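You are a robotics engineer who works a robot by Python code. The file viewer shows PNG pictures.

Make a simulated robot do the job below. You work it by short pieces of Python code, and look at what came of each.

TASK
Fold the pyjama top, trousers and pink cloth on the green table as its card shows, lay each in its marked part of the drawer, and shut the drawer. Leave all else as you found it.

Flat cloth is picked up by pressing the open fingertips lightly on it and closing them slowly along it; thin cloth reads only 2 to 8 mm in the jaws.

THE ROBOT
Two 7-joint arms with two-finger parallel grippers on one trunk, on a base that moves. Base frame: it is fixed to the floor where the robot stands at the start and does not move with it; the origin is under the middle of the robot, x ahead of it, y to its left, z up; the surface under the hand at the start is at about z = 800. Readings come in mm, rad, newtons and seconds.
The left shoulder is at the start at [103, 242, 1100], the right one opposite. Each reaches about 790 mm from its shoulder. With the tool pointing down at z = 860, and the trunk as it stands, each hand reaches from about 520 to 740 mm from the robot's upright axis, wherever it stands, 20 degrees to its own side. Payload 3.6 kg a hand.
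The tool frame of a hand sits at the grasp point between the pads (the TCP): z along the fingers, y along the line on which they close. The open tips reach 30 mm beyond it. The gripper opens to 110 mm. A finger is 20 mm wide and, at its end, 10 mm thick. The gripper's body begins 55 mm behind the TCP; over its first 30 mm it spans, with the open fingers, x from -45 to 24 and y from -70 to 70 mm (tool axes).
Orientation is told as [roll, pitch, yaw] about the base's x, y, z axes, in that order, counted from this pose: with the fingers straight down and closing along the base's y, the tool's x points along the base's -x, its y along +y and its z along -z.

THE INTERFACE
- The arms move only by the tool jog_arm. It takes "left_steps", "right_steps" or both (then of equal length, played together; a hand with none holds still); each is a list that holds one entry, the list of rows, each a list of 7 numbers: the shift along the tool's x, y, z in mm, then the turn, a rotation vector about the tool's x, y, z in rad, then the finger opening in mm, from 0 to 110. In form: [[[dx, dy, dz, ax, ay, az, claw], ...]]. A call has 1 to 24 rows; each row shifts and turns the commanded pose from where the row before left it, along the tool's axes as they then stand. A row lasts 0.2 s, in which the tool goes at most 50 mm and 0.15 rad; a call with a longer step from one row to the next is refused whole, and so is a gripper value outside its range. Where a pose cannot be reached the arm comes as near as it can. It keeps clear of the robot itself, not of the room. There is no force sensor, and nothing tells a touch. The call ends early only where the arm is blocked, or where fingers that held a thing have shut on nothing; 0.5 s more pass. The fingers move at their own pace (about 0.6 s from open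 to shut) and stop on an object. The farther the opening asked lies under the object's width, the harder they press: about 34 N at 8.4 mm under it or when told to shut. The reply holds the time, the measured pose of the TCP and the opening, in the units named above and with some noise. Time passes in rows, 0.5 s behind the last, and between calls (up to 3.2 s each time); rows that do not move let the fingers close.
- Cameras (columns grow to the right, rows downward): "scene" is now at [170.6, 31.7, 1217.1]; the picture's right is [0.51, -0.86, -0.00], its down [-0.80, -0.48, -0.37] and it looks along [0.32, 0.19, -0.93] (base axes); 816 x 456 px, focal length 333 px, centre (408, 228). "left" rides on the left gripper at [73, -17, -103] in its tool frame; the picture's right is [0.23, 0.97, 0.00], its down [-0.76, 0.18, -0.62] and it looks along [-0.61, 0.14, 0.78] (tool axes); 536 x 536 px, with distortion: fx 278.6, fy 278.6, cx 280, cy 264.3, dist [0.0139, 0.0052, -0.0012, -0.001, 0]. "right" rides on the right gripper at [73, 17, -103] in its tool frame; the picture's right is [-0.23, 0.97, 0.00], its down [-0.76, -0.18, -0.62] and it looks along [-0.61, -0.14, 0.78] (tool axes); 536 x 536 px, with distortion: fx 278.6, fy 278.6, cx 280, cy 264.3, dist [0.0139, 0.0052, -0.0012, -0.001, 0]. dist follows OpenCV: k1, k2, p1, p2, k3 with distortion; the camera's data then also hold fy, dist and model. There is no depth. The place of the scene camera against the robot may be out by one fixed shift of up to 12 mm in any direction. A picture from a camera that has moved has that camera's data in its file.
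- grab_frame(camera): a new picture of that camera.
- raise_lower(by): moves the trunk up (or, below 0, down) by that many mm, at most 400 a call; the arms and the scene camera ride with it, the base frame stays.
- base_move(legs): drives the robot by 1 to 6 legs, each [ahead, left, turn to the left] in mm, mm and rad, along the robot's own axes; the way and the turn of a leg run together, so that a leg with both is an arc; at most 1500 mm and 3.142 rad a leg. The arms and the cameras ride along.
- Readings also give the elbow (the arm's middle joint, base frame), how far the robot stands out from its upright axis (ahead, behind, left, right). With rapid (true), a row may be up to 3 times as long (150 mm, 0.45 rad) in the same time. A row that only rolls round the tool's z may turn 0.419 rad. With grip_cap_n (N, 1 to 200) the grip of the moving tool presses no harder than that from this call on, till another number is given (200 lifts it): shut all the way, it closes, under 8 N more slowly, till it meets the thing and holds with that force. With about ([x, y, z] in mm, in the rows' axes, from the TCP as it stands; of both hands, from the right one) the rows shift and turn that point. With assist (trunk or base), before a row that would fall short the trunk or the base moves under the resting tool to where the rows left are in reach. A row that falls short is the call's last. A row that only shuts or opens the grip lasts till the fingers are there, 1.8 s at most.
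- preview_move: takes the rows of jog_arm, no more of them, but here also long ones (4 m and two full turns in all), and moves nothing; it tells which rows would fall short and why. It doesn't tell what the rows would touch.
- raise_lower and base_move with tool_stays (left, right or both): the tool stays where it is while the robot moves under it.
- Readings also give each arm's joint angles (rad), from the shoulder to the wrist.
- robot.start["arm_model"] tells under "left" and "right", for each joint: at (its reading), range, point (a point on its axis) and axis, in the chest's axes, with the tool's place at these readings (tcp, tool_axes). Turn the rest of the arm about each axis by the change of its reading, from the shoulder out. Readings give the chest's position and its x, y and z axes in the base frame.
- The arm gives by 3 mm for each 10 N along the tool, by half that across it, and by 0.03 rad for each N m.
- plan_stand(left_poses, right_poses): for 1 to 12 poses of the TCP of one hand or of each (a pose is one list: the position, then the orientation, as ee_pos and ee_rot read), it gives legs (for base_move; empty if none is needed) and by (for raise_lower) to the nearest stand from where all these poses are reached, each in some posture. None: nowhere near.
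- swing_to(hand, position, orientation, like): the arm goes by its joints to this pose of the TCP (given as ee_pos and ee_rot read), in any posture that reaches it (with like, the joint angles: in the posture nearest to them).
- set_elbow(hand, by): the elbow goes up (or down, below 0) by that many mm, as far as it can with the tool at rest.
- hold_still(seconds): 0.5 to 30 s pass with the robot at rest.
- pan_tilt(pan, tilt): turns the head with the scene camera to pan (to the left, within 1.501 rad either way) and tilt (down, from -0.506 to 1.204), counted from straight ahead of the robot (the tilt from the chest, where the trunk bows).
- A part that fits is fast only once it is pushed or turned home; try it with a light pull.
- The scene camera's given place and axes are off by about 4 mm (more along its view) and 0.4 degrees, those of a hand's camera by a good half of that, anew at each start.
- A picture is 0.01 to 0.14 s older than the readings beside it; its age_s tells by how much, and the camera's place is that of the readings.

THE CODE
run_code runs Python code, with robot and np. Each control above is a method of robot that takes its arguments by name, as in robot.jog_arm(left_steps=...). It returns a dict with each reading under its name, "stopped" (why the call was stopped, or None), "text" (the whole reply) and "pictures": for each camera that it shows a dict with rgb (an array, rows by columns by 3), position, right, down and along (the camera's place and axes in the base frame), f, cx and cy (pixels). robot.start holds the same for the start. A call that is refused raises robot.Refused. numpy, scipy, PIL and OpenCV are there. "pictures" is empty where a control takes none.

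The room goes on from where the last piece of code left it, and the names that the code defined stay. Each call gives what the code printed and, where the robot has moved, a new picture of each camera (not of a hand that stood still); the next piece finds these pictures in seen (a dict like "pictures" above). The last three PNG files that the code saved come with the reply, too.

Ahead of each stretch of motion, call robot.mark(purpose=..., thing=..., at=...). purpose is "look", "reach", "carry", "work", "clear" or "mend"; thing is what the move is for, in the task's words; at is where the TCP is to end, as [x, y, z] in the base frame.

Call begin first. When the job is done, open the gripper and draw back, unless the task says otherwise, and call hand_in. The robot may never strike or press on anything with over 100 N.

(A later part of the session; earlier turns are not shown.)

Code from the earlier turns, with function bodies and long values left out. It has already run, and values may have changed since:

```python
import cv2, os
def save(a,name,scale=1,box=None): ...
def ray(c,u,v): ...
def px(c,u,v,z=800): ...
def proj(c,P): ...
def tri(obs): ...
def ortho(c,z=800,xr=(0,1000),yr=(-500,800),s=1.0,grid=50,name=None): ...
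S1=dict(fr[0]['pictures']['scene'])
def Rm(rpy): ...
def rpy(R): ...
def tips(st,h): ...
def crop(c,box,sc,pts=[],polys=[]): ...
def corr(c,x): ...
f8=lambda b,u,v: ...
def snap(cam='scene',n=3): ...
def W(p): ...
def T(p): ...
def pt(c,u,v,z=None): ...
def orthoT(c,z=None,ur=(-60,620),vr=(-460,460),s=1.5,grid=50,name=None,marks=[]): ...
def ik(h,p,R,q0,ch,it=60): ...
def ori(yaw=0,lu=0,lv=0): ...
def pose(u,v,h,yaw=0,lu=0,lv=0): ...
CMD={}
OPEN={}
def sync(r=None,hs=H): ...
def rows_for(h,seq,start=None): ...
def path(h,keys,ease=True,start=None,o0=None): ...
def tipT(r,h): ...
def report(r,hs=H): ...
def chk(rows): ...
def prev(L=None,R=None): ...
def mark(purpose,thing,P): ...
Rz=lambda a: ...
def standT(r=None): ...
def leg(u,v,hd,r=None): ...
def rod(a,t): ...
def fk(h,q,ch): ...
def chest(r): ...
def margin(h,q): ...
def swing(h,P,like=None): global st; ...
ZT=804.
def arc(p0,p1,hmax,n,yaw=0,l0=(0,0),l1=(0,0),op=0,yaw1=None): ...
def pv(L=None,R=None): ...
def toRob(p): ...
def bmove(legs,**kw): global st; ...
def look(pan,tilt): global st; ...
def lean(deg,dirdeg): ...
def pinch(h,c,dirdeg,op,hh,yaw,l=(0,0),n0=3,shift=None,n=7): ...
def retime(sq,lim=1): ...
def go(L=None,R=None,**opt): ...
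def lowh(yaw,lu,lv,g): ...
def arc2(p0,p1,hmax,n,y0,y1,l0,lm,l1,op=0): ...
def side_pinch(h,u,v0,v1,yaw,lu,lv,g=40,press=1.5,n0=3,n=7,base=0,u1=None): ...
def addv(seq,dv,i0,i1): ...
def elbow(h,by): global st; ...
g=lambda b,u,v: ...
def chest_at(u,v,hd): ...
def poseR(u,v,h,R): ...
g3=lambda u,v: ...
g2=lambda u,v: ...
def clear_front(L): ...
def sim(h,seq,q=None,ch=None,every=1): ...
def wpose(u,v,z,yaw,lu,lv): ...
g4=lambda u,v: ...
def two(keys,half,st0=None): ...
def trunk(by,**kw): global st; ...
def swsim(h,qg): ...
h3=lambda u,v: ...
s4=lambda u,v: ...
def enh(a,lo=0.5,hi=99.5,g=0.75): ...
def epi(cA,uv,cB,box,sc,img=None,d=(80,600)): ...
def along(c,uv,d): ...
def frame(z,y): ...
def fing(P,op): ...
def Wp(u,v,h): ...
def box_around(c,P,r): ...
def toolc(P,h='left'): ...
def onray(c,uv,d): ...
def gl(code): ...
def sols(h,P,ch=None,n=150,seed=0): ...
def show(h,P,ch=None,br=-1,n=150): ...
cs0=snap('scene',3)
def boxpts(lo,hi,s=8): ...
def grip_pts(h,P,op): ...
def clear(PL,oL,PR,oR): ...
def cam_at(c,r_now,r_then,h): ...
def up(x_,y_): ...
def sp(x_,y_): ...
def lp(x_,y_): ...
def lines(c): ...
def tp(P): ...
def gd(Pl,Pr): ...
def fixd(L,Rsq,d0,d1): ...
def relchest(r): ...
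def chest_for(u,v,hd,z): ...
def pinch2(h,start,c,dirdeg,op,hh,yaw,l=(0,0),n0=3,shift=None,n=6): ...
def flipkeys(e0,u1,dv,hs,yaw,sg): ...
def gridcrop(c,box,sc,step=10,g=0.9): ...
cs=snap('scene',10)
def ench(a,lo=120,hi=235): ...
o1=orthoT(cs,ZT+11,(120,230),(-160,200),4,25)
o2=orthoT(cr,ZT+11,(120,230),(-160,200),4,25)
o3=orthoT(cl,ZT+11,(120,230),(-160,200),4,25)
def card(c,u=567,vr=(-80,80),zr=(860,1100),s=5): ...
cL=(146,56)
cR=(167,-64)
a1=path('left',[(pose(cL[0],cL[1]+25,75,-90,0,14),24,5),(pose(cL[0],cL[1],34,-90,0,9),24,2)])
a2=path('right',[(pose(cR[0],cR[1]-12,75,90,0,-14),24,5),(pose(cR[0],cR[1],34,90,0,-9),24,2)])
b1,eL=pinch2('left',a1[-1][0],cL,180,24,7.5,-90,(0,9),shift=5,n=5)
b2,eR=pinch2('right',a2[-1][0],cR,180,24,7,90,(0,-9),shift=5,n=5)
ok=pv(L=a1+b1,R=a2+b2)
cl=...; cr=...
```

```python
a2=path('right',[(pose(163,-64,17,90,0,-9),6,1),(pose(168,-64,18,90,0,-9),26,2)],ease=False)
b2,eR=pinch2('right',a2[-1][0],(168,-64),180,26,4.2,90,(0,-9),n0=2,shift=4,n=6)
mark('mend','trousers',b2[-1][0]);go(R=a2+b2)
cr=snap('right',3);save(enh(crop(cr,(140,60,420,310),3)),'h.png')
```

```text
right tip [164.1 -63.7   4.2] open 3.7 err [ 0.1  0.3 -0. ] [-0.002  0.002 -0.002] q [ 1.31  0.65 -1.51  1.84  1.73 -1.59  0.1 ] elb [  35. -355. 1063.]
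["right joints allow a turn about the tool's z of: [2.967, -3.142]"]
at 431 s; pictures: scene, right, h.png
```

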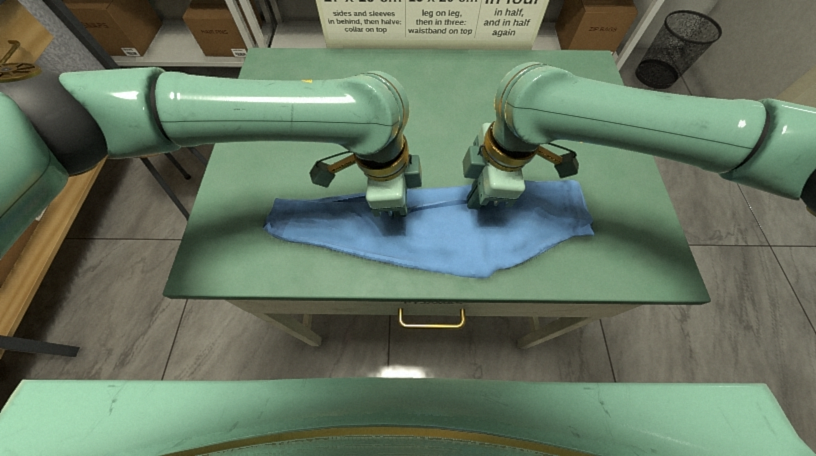

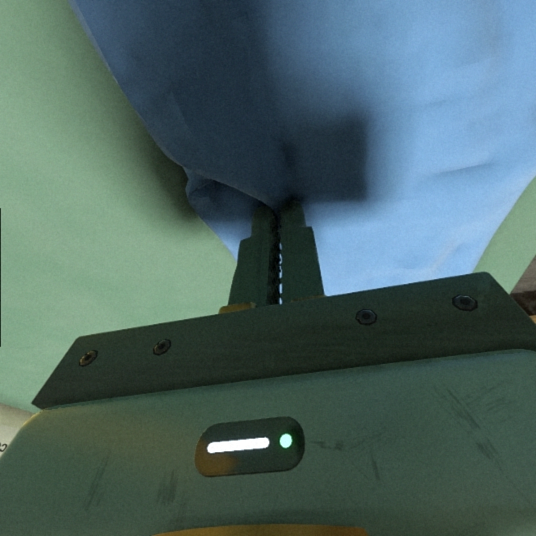

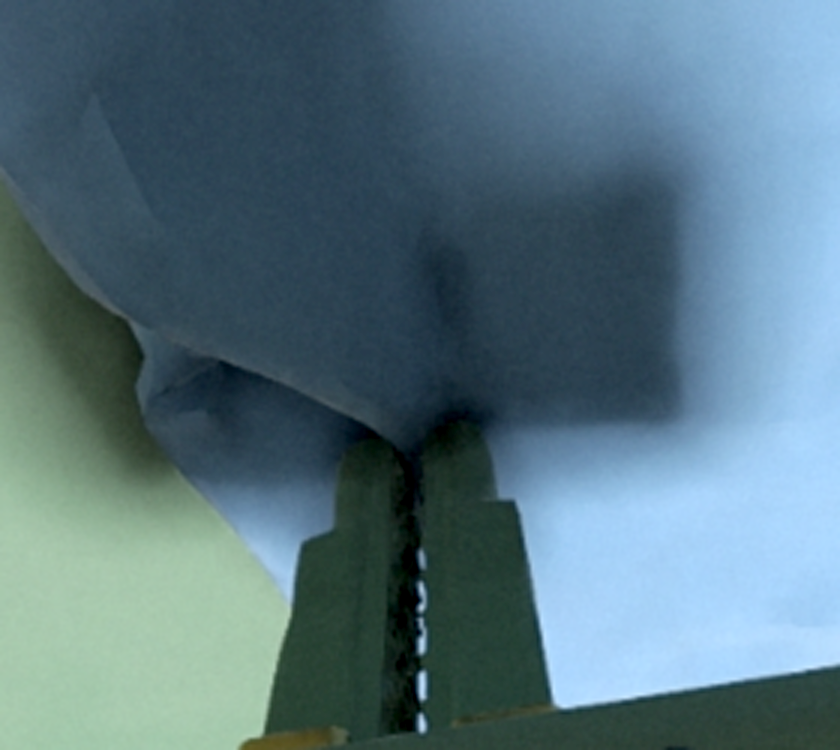

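```python
Lk=[(pose(144,56,16,-90,2,9),0,2),(pose(168,56,15,-90,10,9),0,3)]
Rk=[(pose(167,-64,16,90,2,-9),0,2),(pose(191,-64,15,90,10,-9),0,3)]
go(L=path('left',Lk),R=path('right',Rk))
cs=snap('scene',5);cl=snap('left',3);cr=snap('right',3)
orthoT(cs,ZT+10,(0,280),(-320,340),2.2,50,'a.png')
save(np.hstack([enh(crop(cl,(140,60,420,310),3)),enh(crop(cr,(140,60,420,310),3))]),'h.png')
```

```text
left tip [167.9  56.4  14.2] open 2.2 err [-0.   0.5 -0.9] [-0.003  0.004  0.002] q [ 1.43  0.27 -1.6   1.48  2.   -1.62  0.11] elb [  85.  350. 1077.]
right tip [190.5 -63.2  14.9] open 3.7 err [-0.5  0.7 -0.2] [0.004 0.002 0.001] q [ 1.37  0.55 -1.49  1.57  2.02 -1.7  -0.06] elb [  55. -327. 1073.]
["left joints allow a turn about the tool's z of: [3.316, -3.491]", "right joints allow a turn about the tool's z of: [3.665, -3.142]"]
at 432 s; pictures: scene, right, left, a.png, h.png
```

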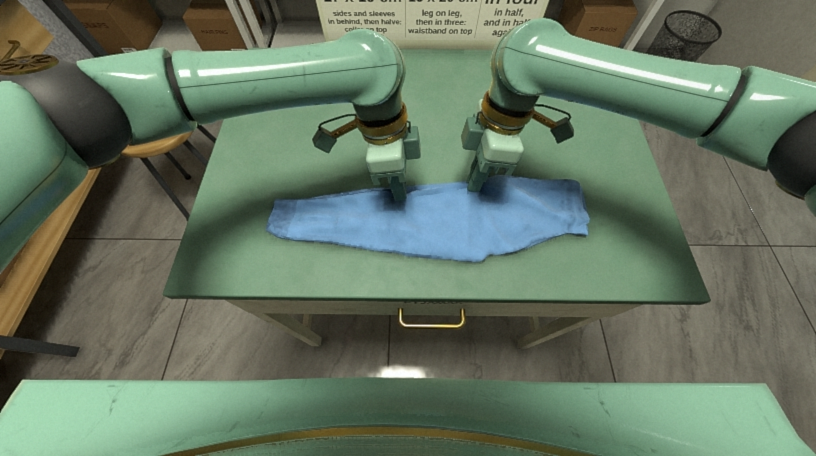

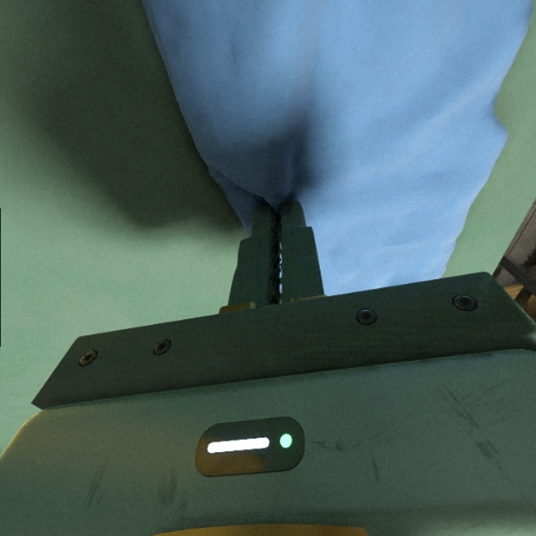

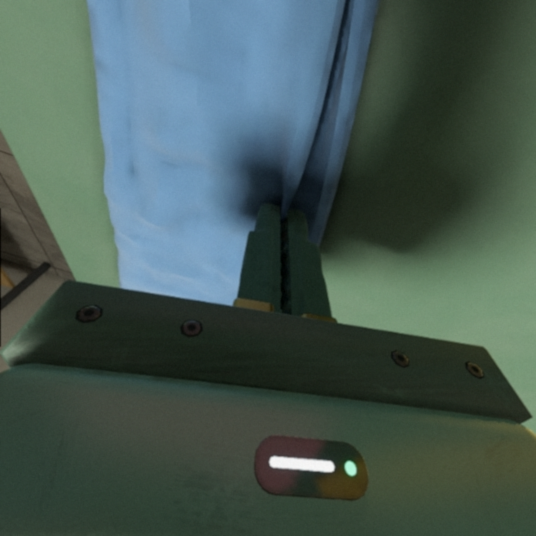

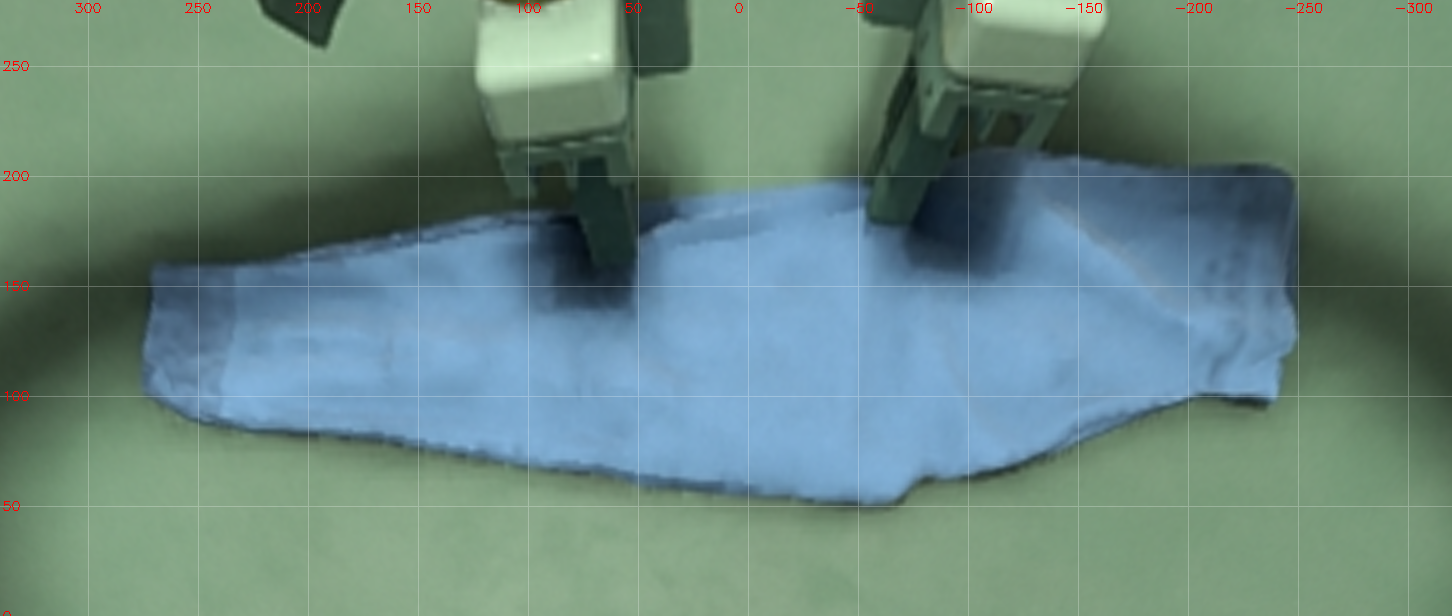

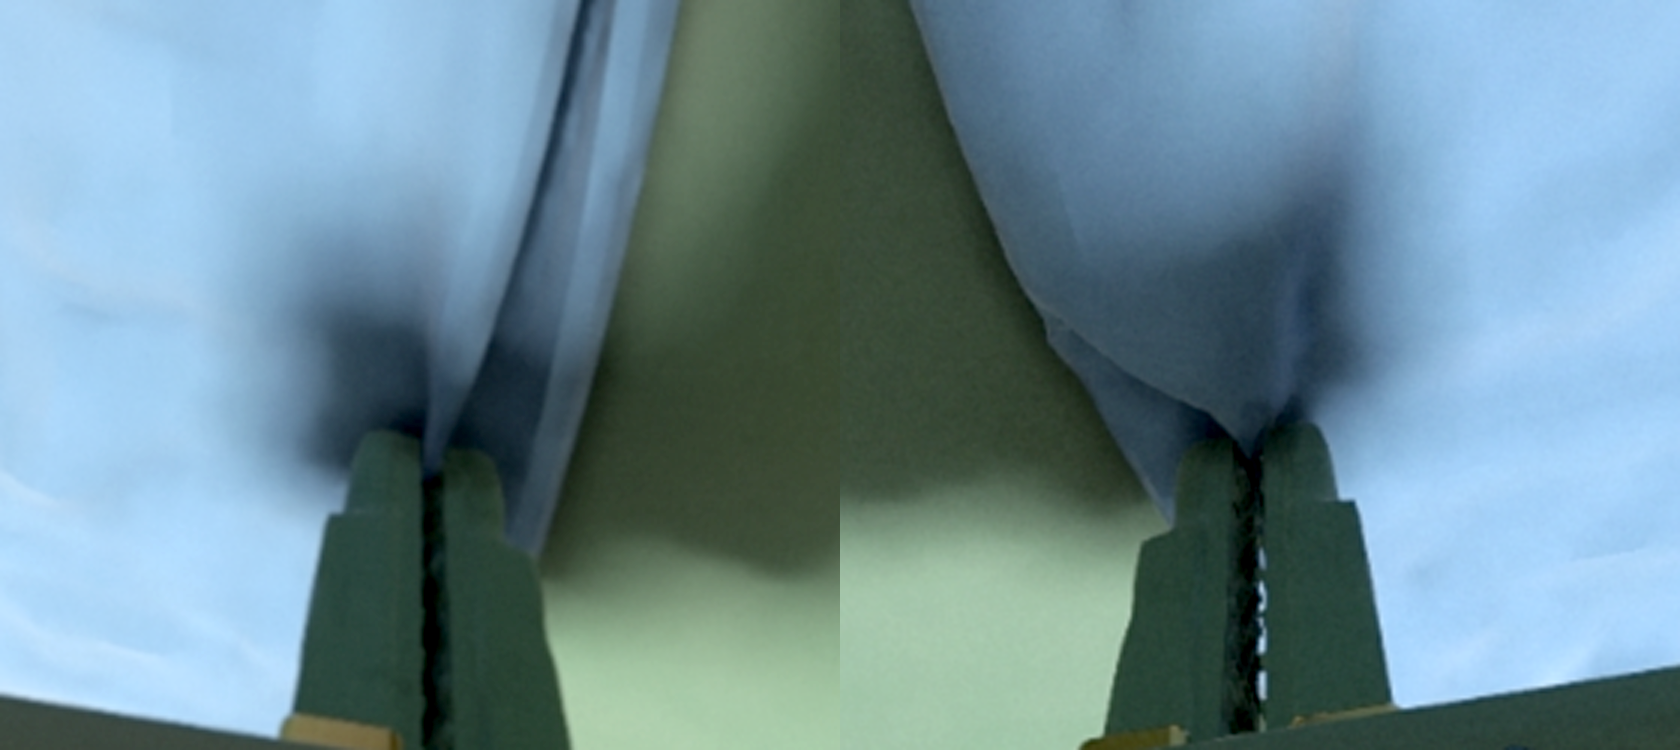

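```python
Lk=[(pose(172,56,14,-90,12,9),0,1),(pose(173,56,16,-90,12,9),16,2),(pose(186,56,17,-90,12,9),18,1),(pose(188,64,55,-95,8,10),24,2),(pose(135,265,105,-180,-3,6),50,9)]
Rk=[(pose(194,-64,14,90,12,-9),0,1),(pose(195,-64,16,90,12,-9),16,2),(pose(208,-64,17,90,12,-9),18,1),(pose(208,-72,55,95,8,-10),24,2),(pose(160,-250,125,180,-3,-12),56,9)]
L=path('left',Lk);Rsq=path('right',Rk)
ok=pv(L=L,R=Rsq);print(ok)
if ok:
    mark('clear','trousers',Lk[-1][0]);go(L=L,R=Rsq)
    cs=snap('scene',6);cl=snap('left',4);cr=snap('right',4)
    orthoT(cs,ZT+10,(0,280),(-320,340),2.2,50,'a.png')
    save(np.hstack([orthoT(cl,ZT+10,(30,240),(100,330),3,50),orthoT(cr,ZT+12,(30,240),(-300,-70),3,50)]),'o.png')
```

```text
True
left tip [135.  265.4 104.5] open 50.0 err [ 0.1  0.3 -0.5] [ 0.002  0.003 -0.004] q [ 1.37  0.98 -1.29  2.16  1.99 -1.88 -1.4 ] elb [ -22.  537. 1107.]
right tip [ 160.3 -250.2  124.3] open 56.2 err [ 0.3 -0.2 -0.7] [ 0.001 -0.    -0.002] q [ 1.23  1.2  -1.05  2.    2.11 -1.81 -1.82] elb [ -81. -471. 1116.]
["left joints allow a turn about the tool's z of: [2.094, -4.538]", "right joints allow a turn about the tool's z of: [4.887, -1.222]"]
at 438 s; pictures: scene, right, left, a.png, o.png
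```

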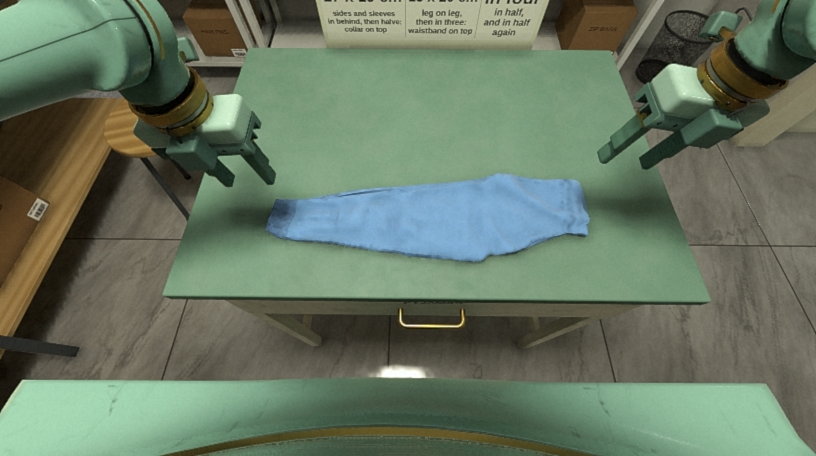

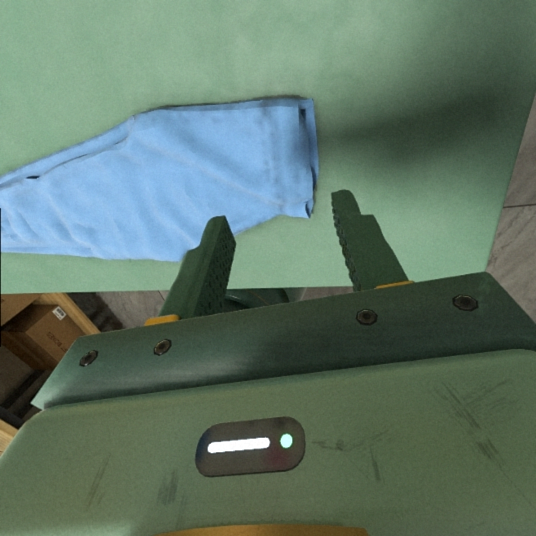

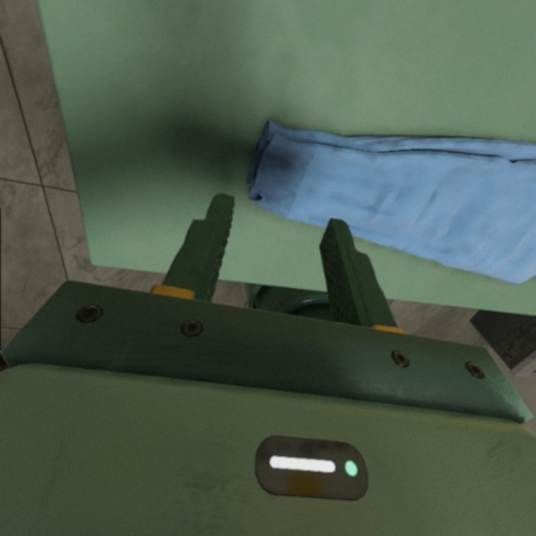

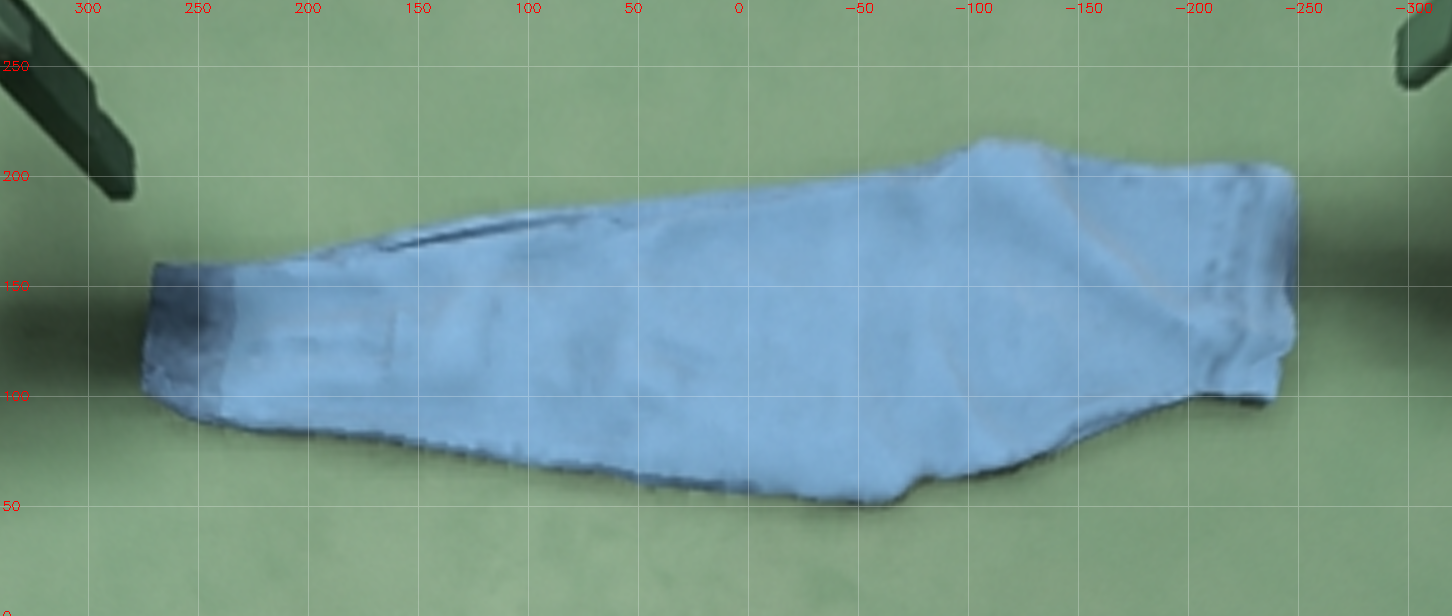

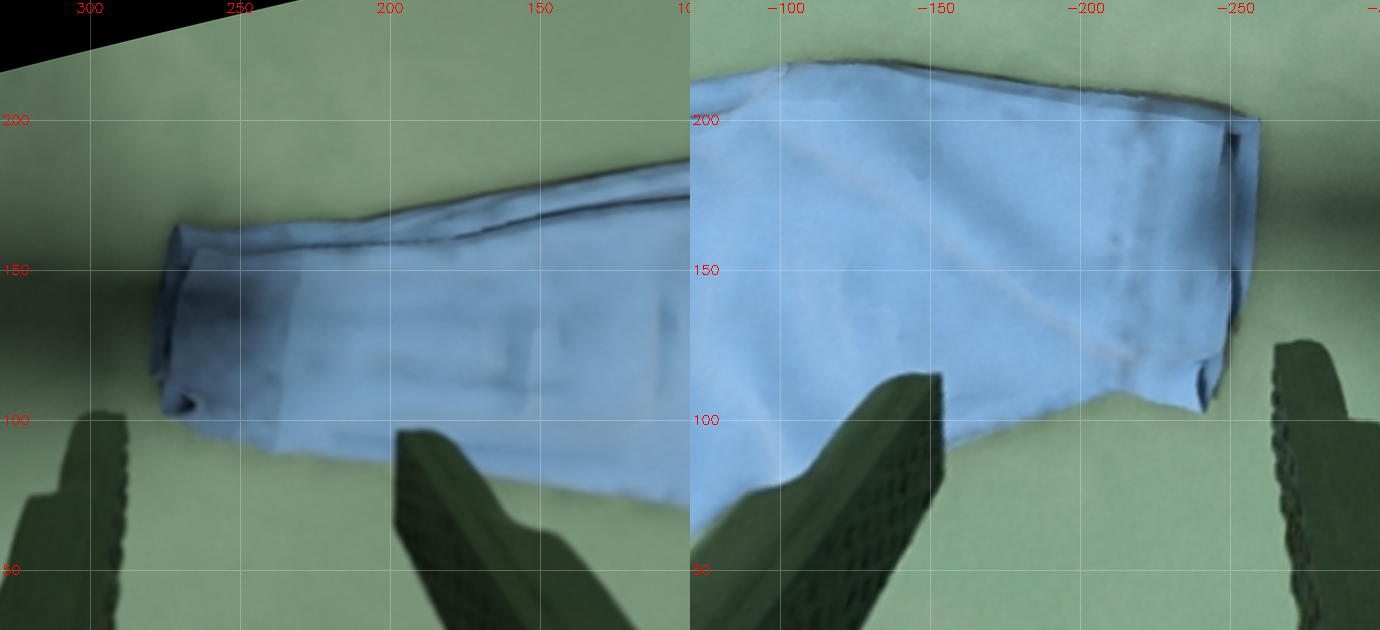

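```python
sync()
u0=130
a1=path('left',[(pose(u0,263,34,-180,0,14),42,4)])
old=CMD['left'],OPEN['left'];CMD['left'],OPEN['left']=a1[-1]
b1=side_pinch('left',u0,263,251,-180,0,14,g=42,press=1.0,n0=3,n=7)
CMD['left'],OPEN['left']=old
f1=arc((u0,251,4),(127,38,25),98,14,-180,(0,14),(-4,-27))
r1=path('left',[(pose(127,36,29,-180,-4,-27),20,2),(pose(127,4,30,-180,-4,-16),22,3),(pose(127,10,75,-180,-4,-8),30,2)],start=f1[-1][0],o0=0)
sim('left',a1+b1+f1+r1,every=4)
ok=pv(L=a1+b1+f1+r1) and pv(L=a1+b1+f1+r1[:5]);print(ok)
if ok:
    mark('reach','trousers',b1[-1][0]);go(L=a1+b1)
    cl=snap('left',3);save(enh(crop(cl,(140,60,420,310),3)),'h.png')
```

```text
0 [ 1.3   0.99 -1.27  2.14  1.94 -1.81 -1.47] 0.0 [ -29.  539. 1096.] [ 126.  295. 1109.]
4 [ 1.1   1.   -1.24  2.05  1.79 -1.59 -1.7 ] 0.1 [ -50.  542. 1064.] [ 130.  316. 1042.]
8 [ 1.06  0.98 -1.24  2.02  1.73 -1.55 -1.72] 0.0 [ -50.  537. 1054.] [ 130.  313. 1022.]
12 [ 1.06  0.96 -1.25  2.01  1.72 -1.55 -1.71] 0.0 [ -46.  533. 1050.] [ 130.  306. 1019.]
16 [ 1.18  0.9  -1.3   2.07  1.78 -1.73 -1.49] 0.0 [ -22.  521. 1062.] [ 128.  273. 1052.]
20 [ 1.5   0.58 -1.49  2.05  2.04 -2.06 -0.99] 0.0 [  61.  440. 1108.] [ 122.  158. 1116.]
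24 [ 1.61  0.12 -1.68  1.73  2.15 -2.17 -0.77] 0.0 [ 102.  302. 1127.] [ 117.   15. 1095.]
28 [ 1.53 -0.16 -1.83  1.38  2.15 -2.24 -0.75] 0.0 [  87.  216. 1101.] [ 112.  -62. 1024.]
32 [ 1.5  -0.14 -1.74  1.41  2.06 -2.17 -0.8 ] 0.0 [  87.  222. 1094.] [ 112.  -62. 1040.]
True
left tip [130.3 250.8   3.9] open 3.3 err [ 0.3 -0.3  2.5] [0.002 0.002 0.008] q [ 1.07  0.96 -1.26  2.01  1.72 -1.56 -1.69] elb [ -45.  533. 1051.]
["left joints allow a turn about the tool's z of: [1.222, -4.712]"]
at 441 s; pictures: scene, left, h.png
```

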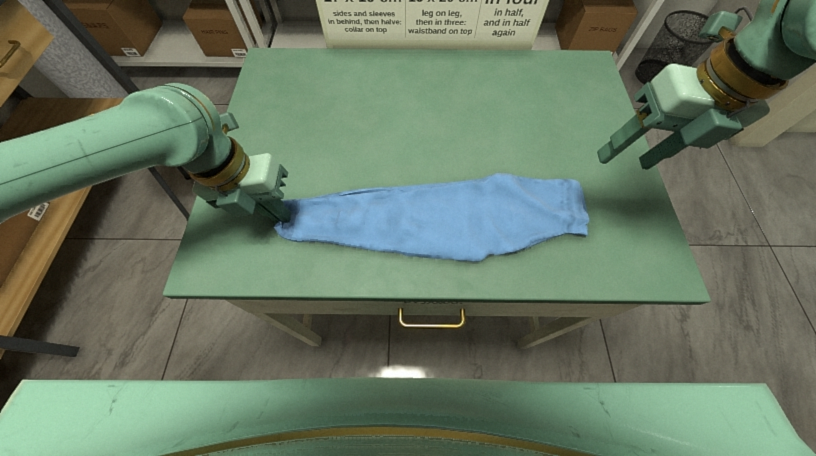

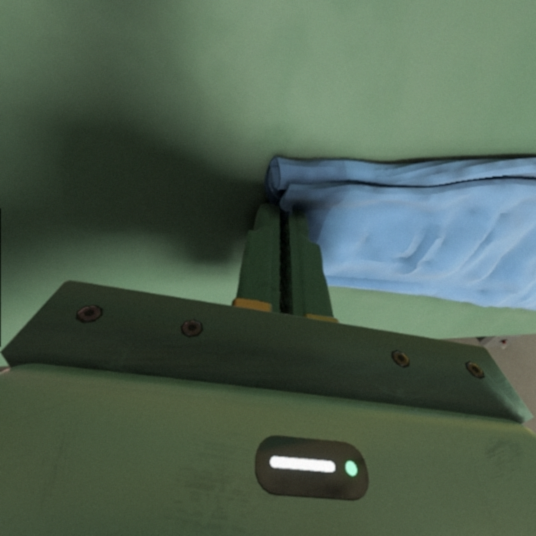

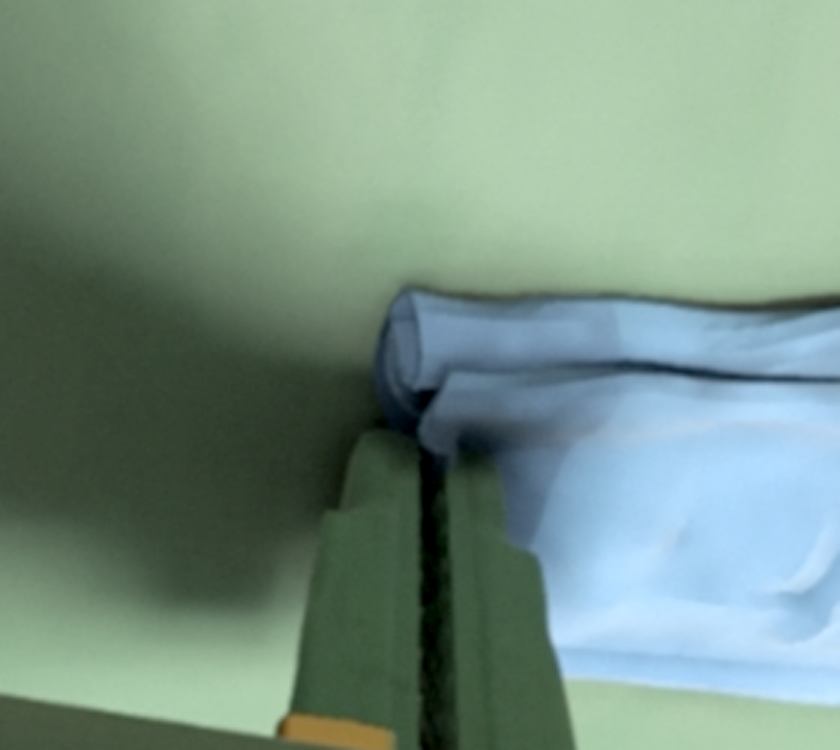

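```python
mark('work','trousers',f1[-1][0]);go(L=f1[:3])
cl=snap('left',4);cs=snap('scene',5)
save(np.hstack([enh(crop(cl,(200,60,480,310),3)),enh(crop(cs,(240,150,380,275),6))]),'h.png')
```

```text
left tip [130.  232.2  47.1] open 3.3 err [ 0.2  0.6 -0.4] [ 0.002 -0.001  0.004] q [ 1.26  0.85 -1.35  2.09  1.83 -1.83 -1.36] elb [  -5.  510. 1071.]
["left joints allow a turn about the tool's z of: [1.745, -4.363]"]
at 442 s; pictures: scene, left, h.png
```

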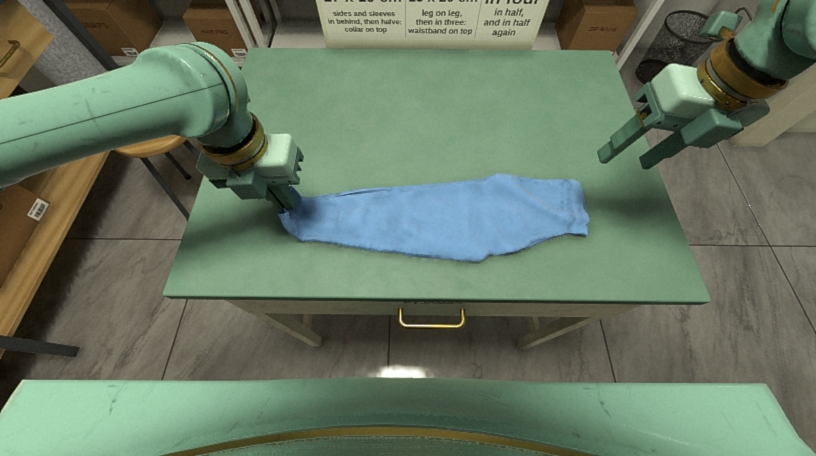

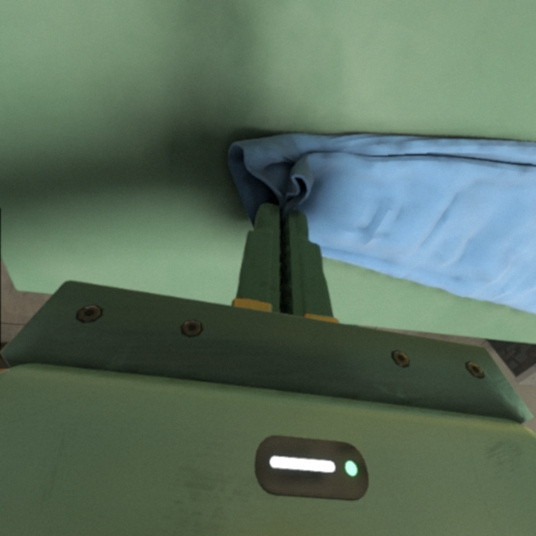

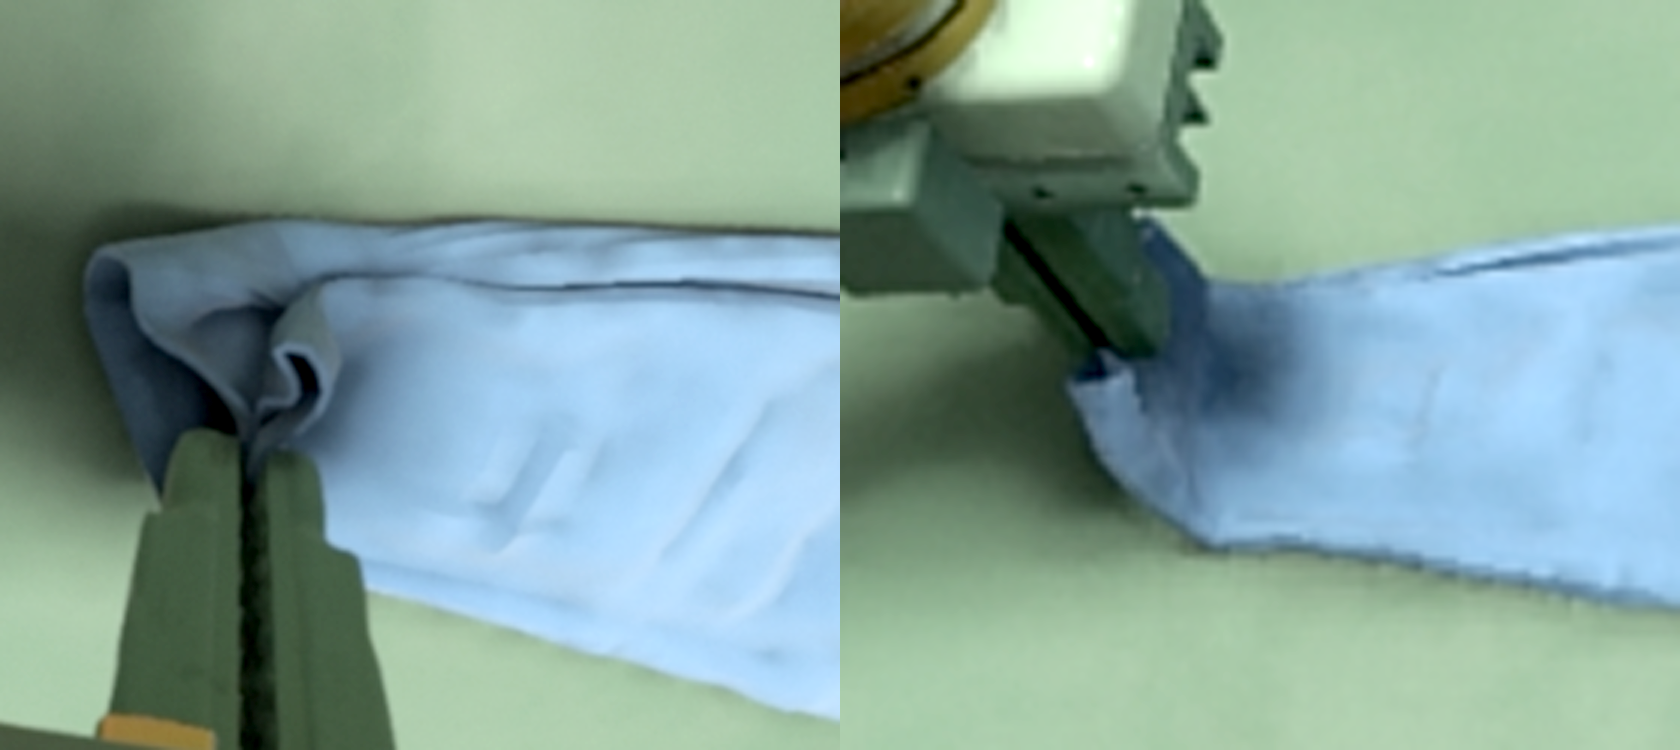

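```python
f1b=arc((u0,254,4),(127,25,25),106,14,-180,(0,14),(-4,-27))
L=[]
for i in range(3,14):
    w_=min(1,(i-2)/3);L.append(((f1[i][0][0]*(1-w_)+f1b[i][0][0]*w_,f1b[i][0][1]),0))
if pv(L=L):
    go(L=L)
    cs=snap('scene',5);cl=snap('left',3)
    orthoT(cs,ZT+15,(0,280),(-320,340),2.2,50,'a.png')
```

```text
left tip [128.1  24.9  23.9] open 3.3 err [ 1.1 -0.1 -1.1] [-0.003 -0.003  0.004] q [ 1.54 -0.21 -1.85  1.32  2.16 -2.21 -0.78] elb [  83.  201. 1106.]
["left joints allow a turn about the tool's z of: [2.443, -4.014]"]
at 447 s; pictures: scene, left, a.png
```

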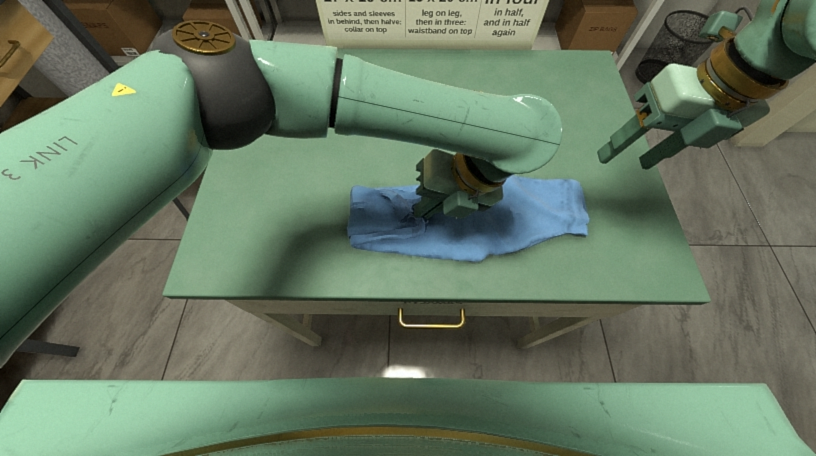

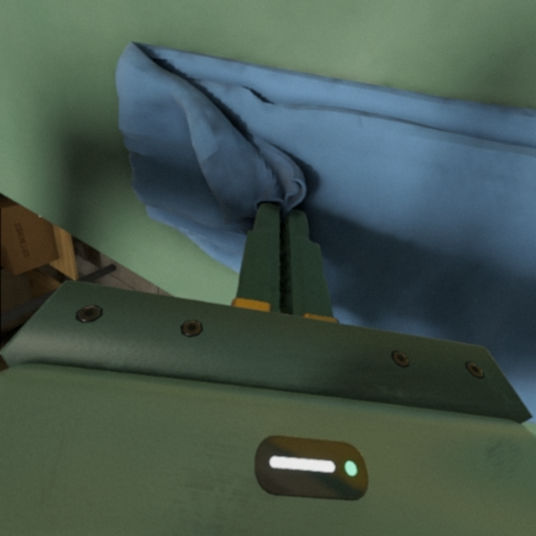

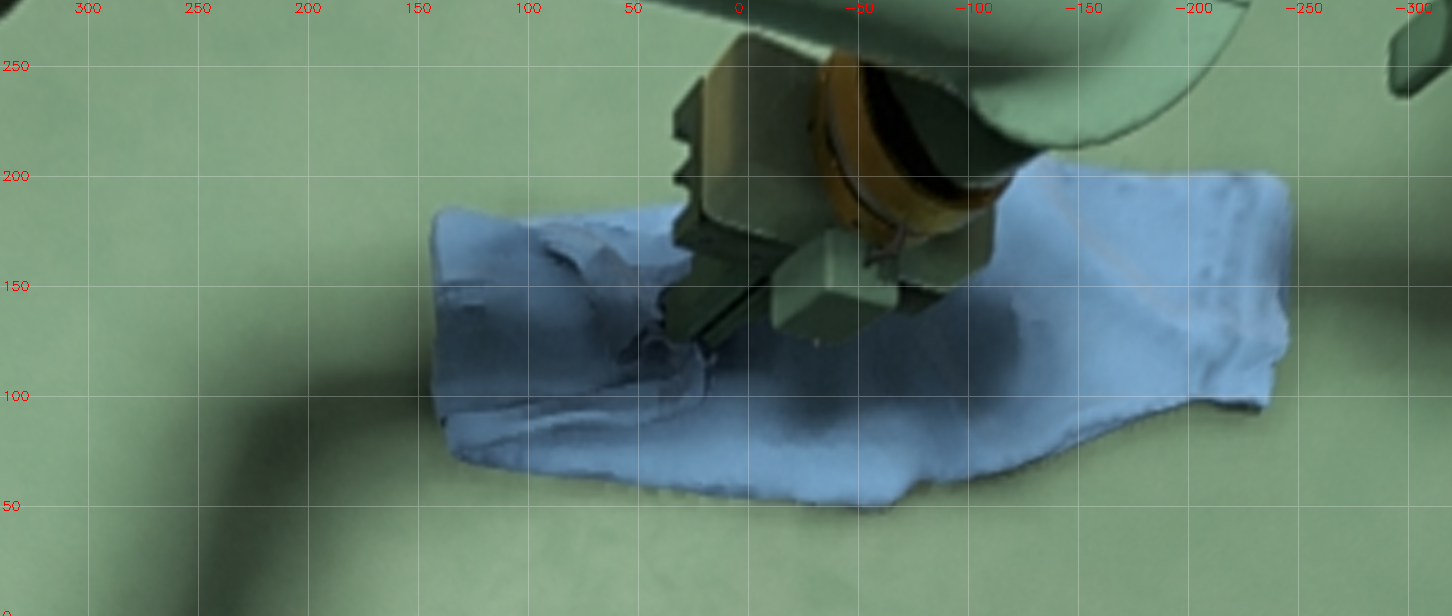

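```python
cl=snap('left',8);cs=snap('scene',10)
save(np.hstack([enh(crop(cl,(100,20,340,260),4),g=0.8),enh(crop(cs,(340,170,446,276),9),g=0.7)[:954].repeat(1,0)[np.r_[0:954,948:954]]]),'h.png')
```

```text
at 447 s; pictures: h.png
```

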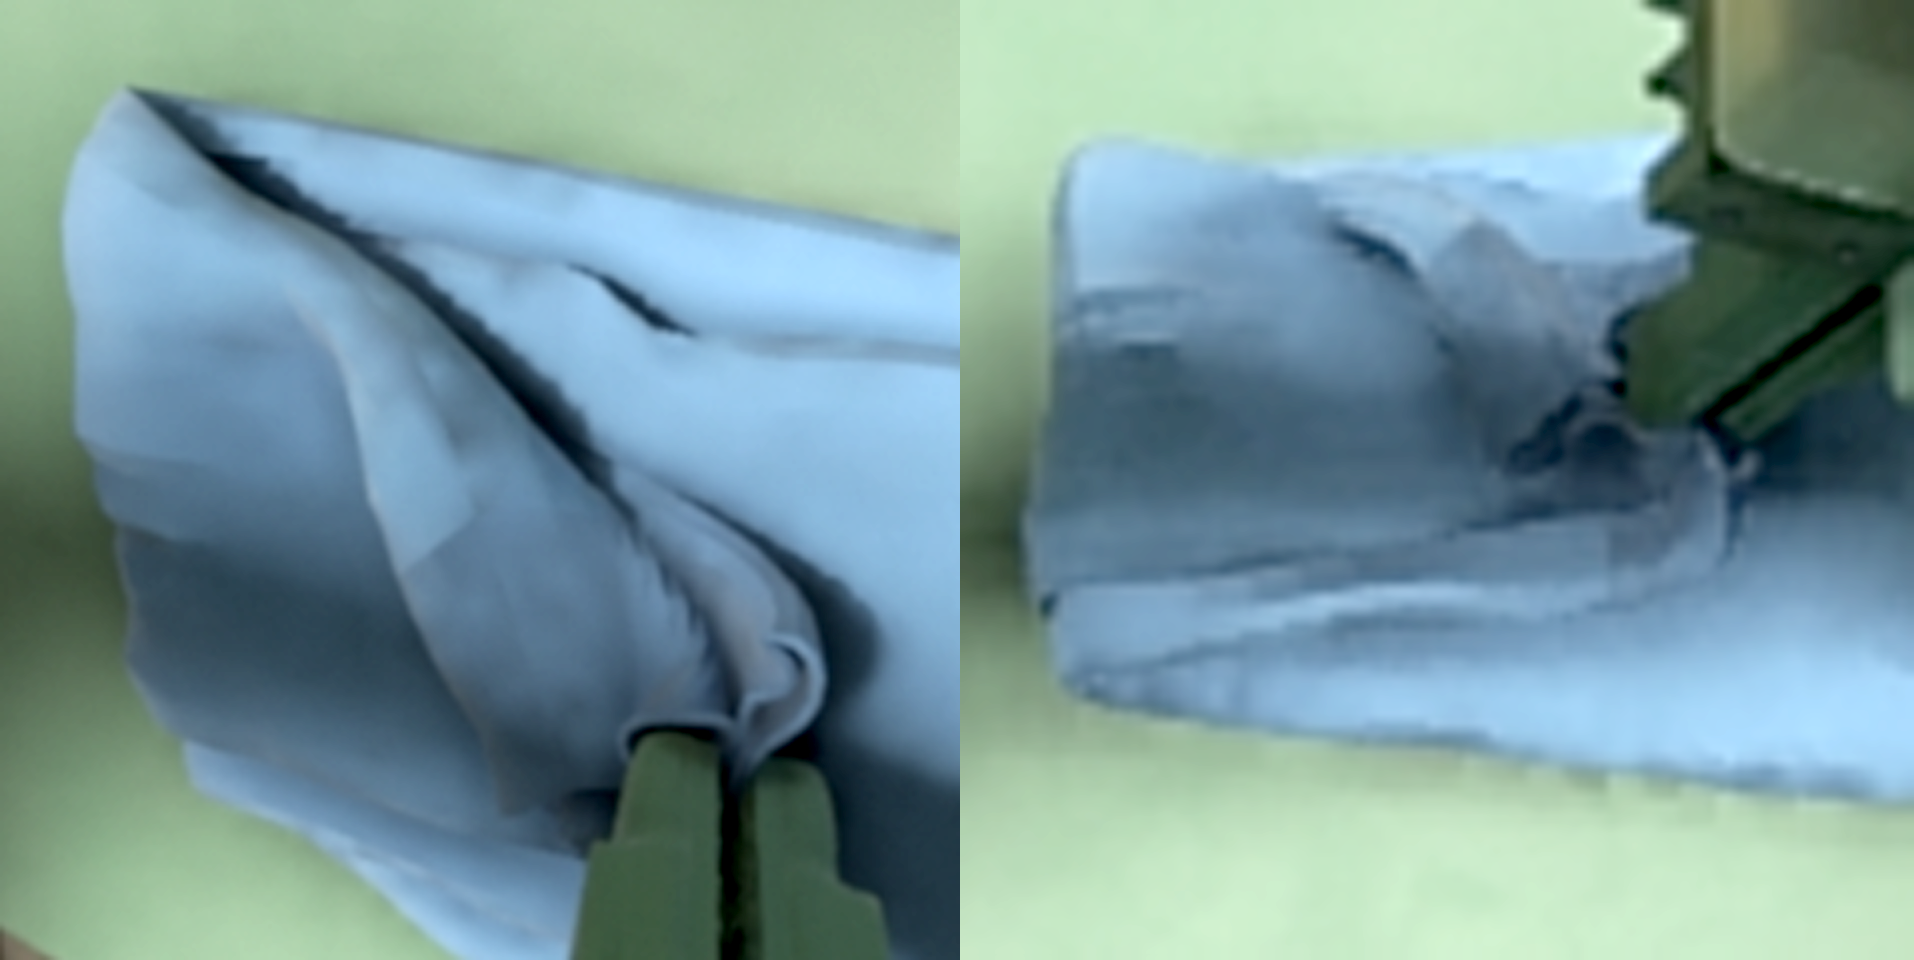

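```python
r1=path('left',[(pose(127,21,25,-180,-4,-27),4,1),(pose(127,19,29,-180,-4,-27),18,2),(pose(127,-8,33,-180,-4,-18),20,3),(pose(128,0,70,-180,-4,-8),26,2),(pose(135,90,110,-170,-4,14),28,4)])
if pv(L=r1):
    mark('clear','trousers',r1[-1][0]);go(L=r1)
    cs=snap('scene',8);cl=snap('left',6)
    orthoT(cs,ZT+20,(0,280),(-320,340),2.2,50,'a.png')
    save(np.hstack([enh(orthoT(cl,ZT+22,(40,220),(-30,170),4.5,25)),enh(orthoT(cs,ZT+22,(40,220),(-30,170),4.5,25))]),'o.png')
```

```text
left tip [135.7  89.8 109.3] open 29.2 err [ 0.6 -0.2 -0.7] [-0.    -0.001  0.005] q [ 1.4   0.52 -1.35  2.04  1.86 -1.81 -0.93] elb [  62.  423. 1082.]
["left joints allow a turn about the tool's z of: [2.094, -4.014]"]
at 451 s; pictures: scene, left, a.png, o.png
```

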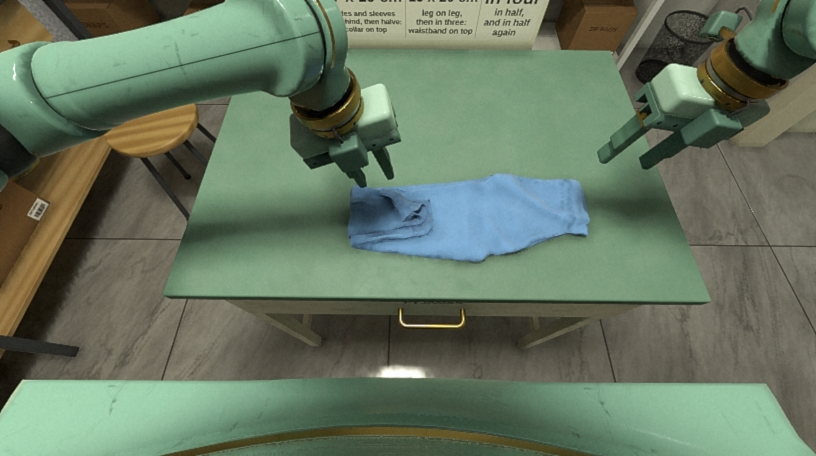

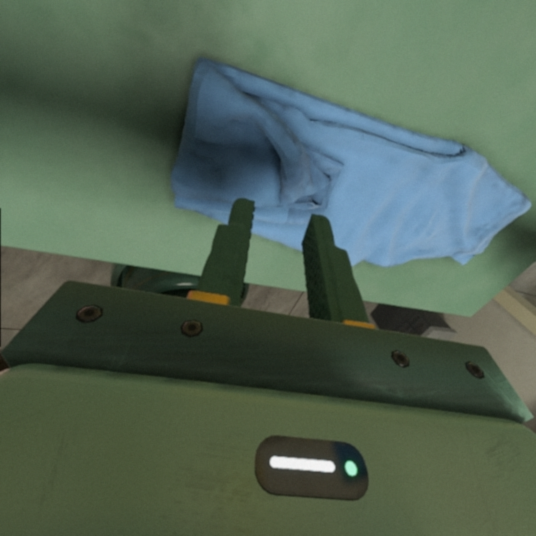

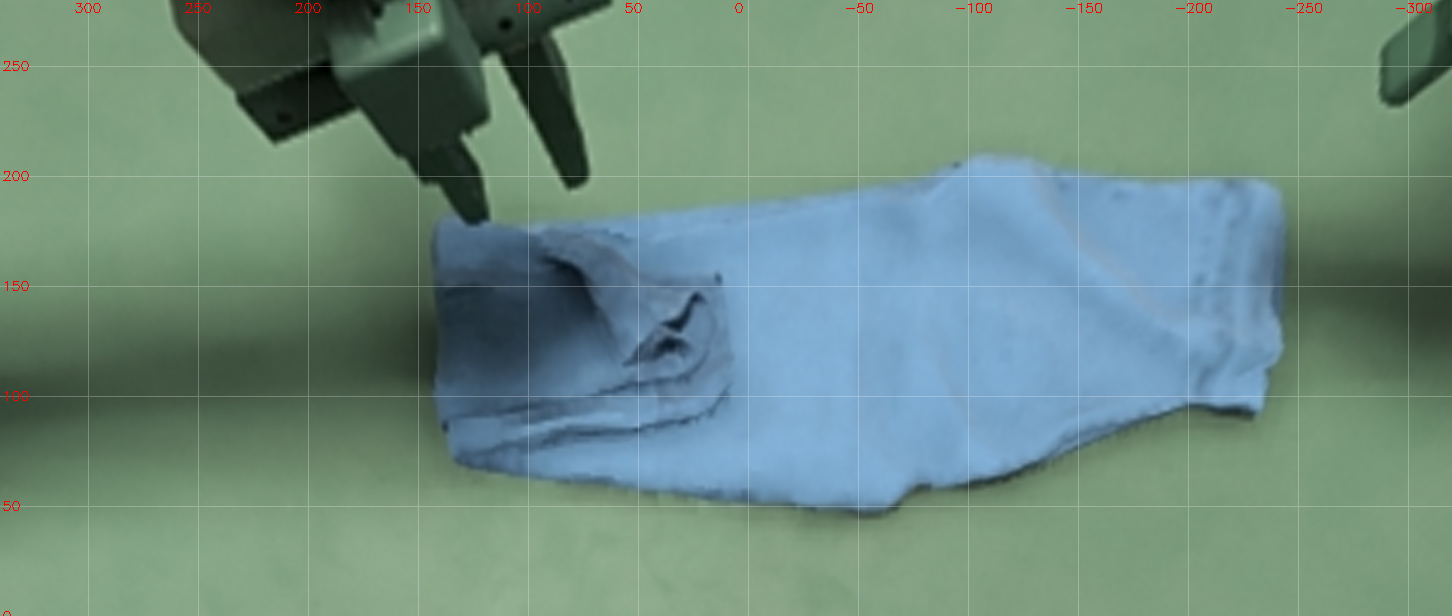

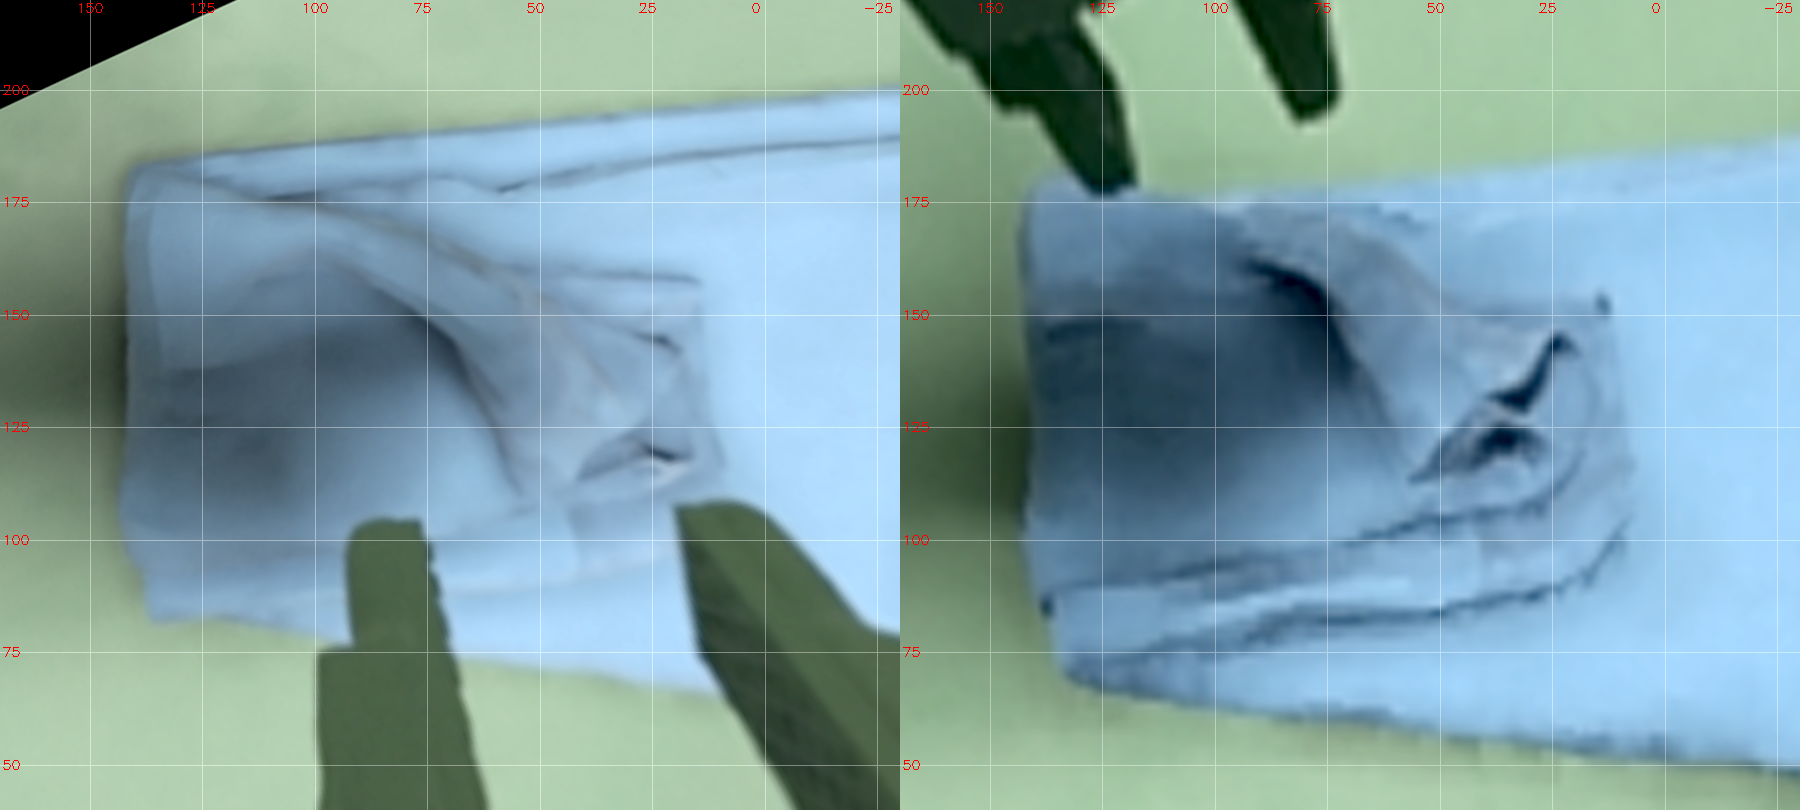

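```python
sync()
n_=np.array([-0.85,0.52]);yl=-122
c_=np.array([111,54.])-10*n_
a1=path('left',[(pose(c_[0],c_[1],52,yl,0,0),28,6)])
b1,eL=pinch2('left',a1[-1][0],c_,-31.5,28,14.5,yl,shift=2,n=6)
if pv(L=a1+b1):
    mark('mend','trousers',b1[-1][0]);go(L=a1+b1)
    cl=snap('left',3);save(enh(crop(cl,(140,60,420,310),3)),'h.png');print(eL)
```

```text
left tip [121.1  48.2  14.3] open 2.6 err [-0.   0.3 -0.2] [0.003 0.001 0.004] q [ 1.43  0.22 -1.65  1.74  1.81 -1.79 -0.02] elb [  87.  333. 1073.]
["left joints allow a turn about the tool's z of: [2.967, -3.142]"]
[121.20528033  47.75500287]
at 455 s; pictures: scene, left, h.png
```

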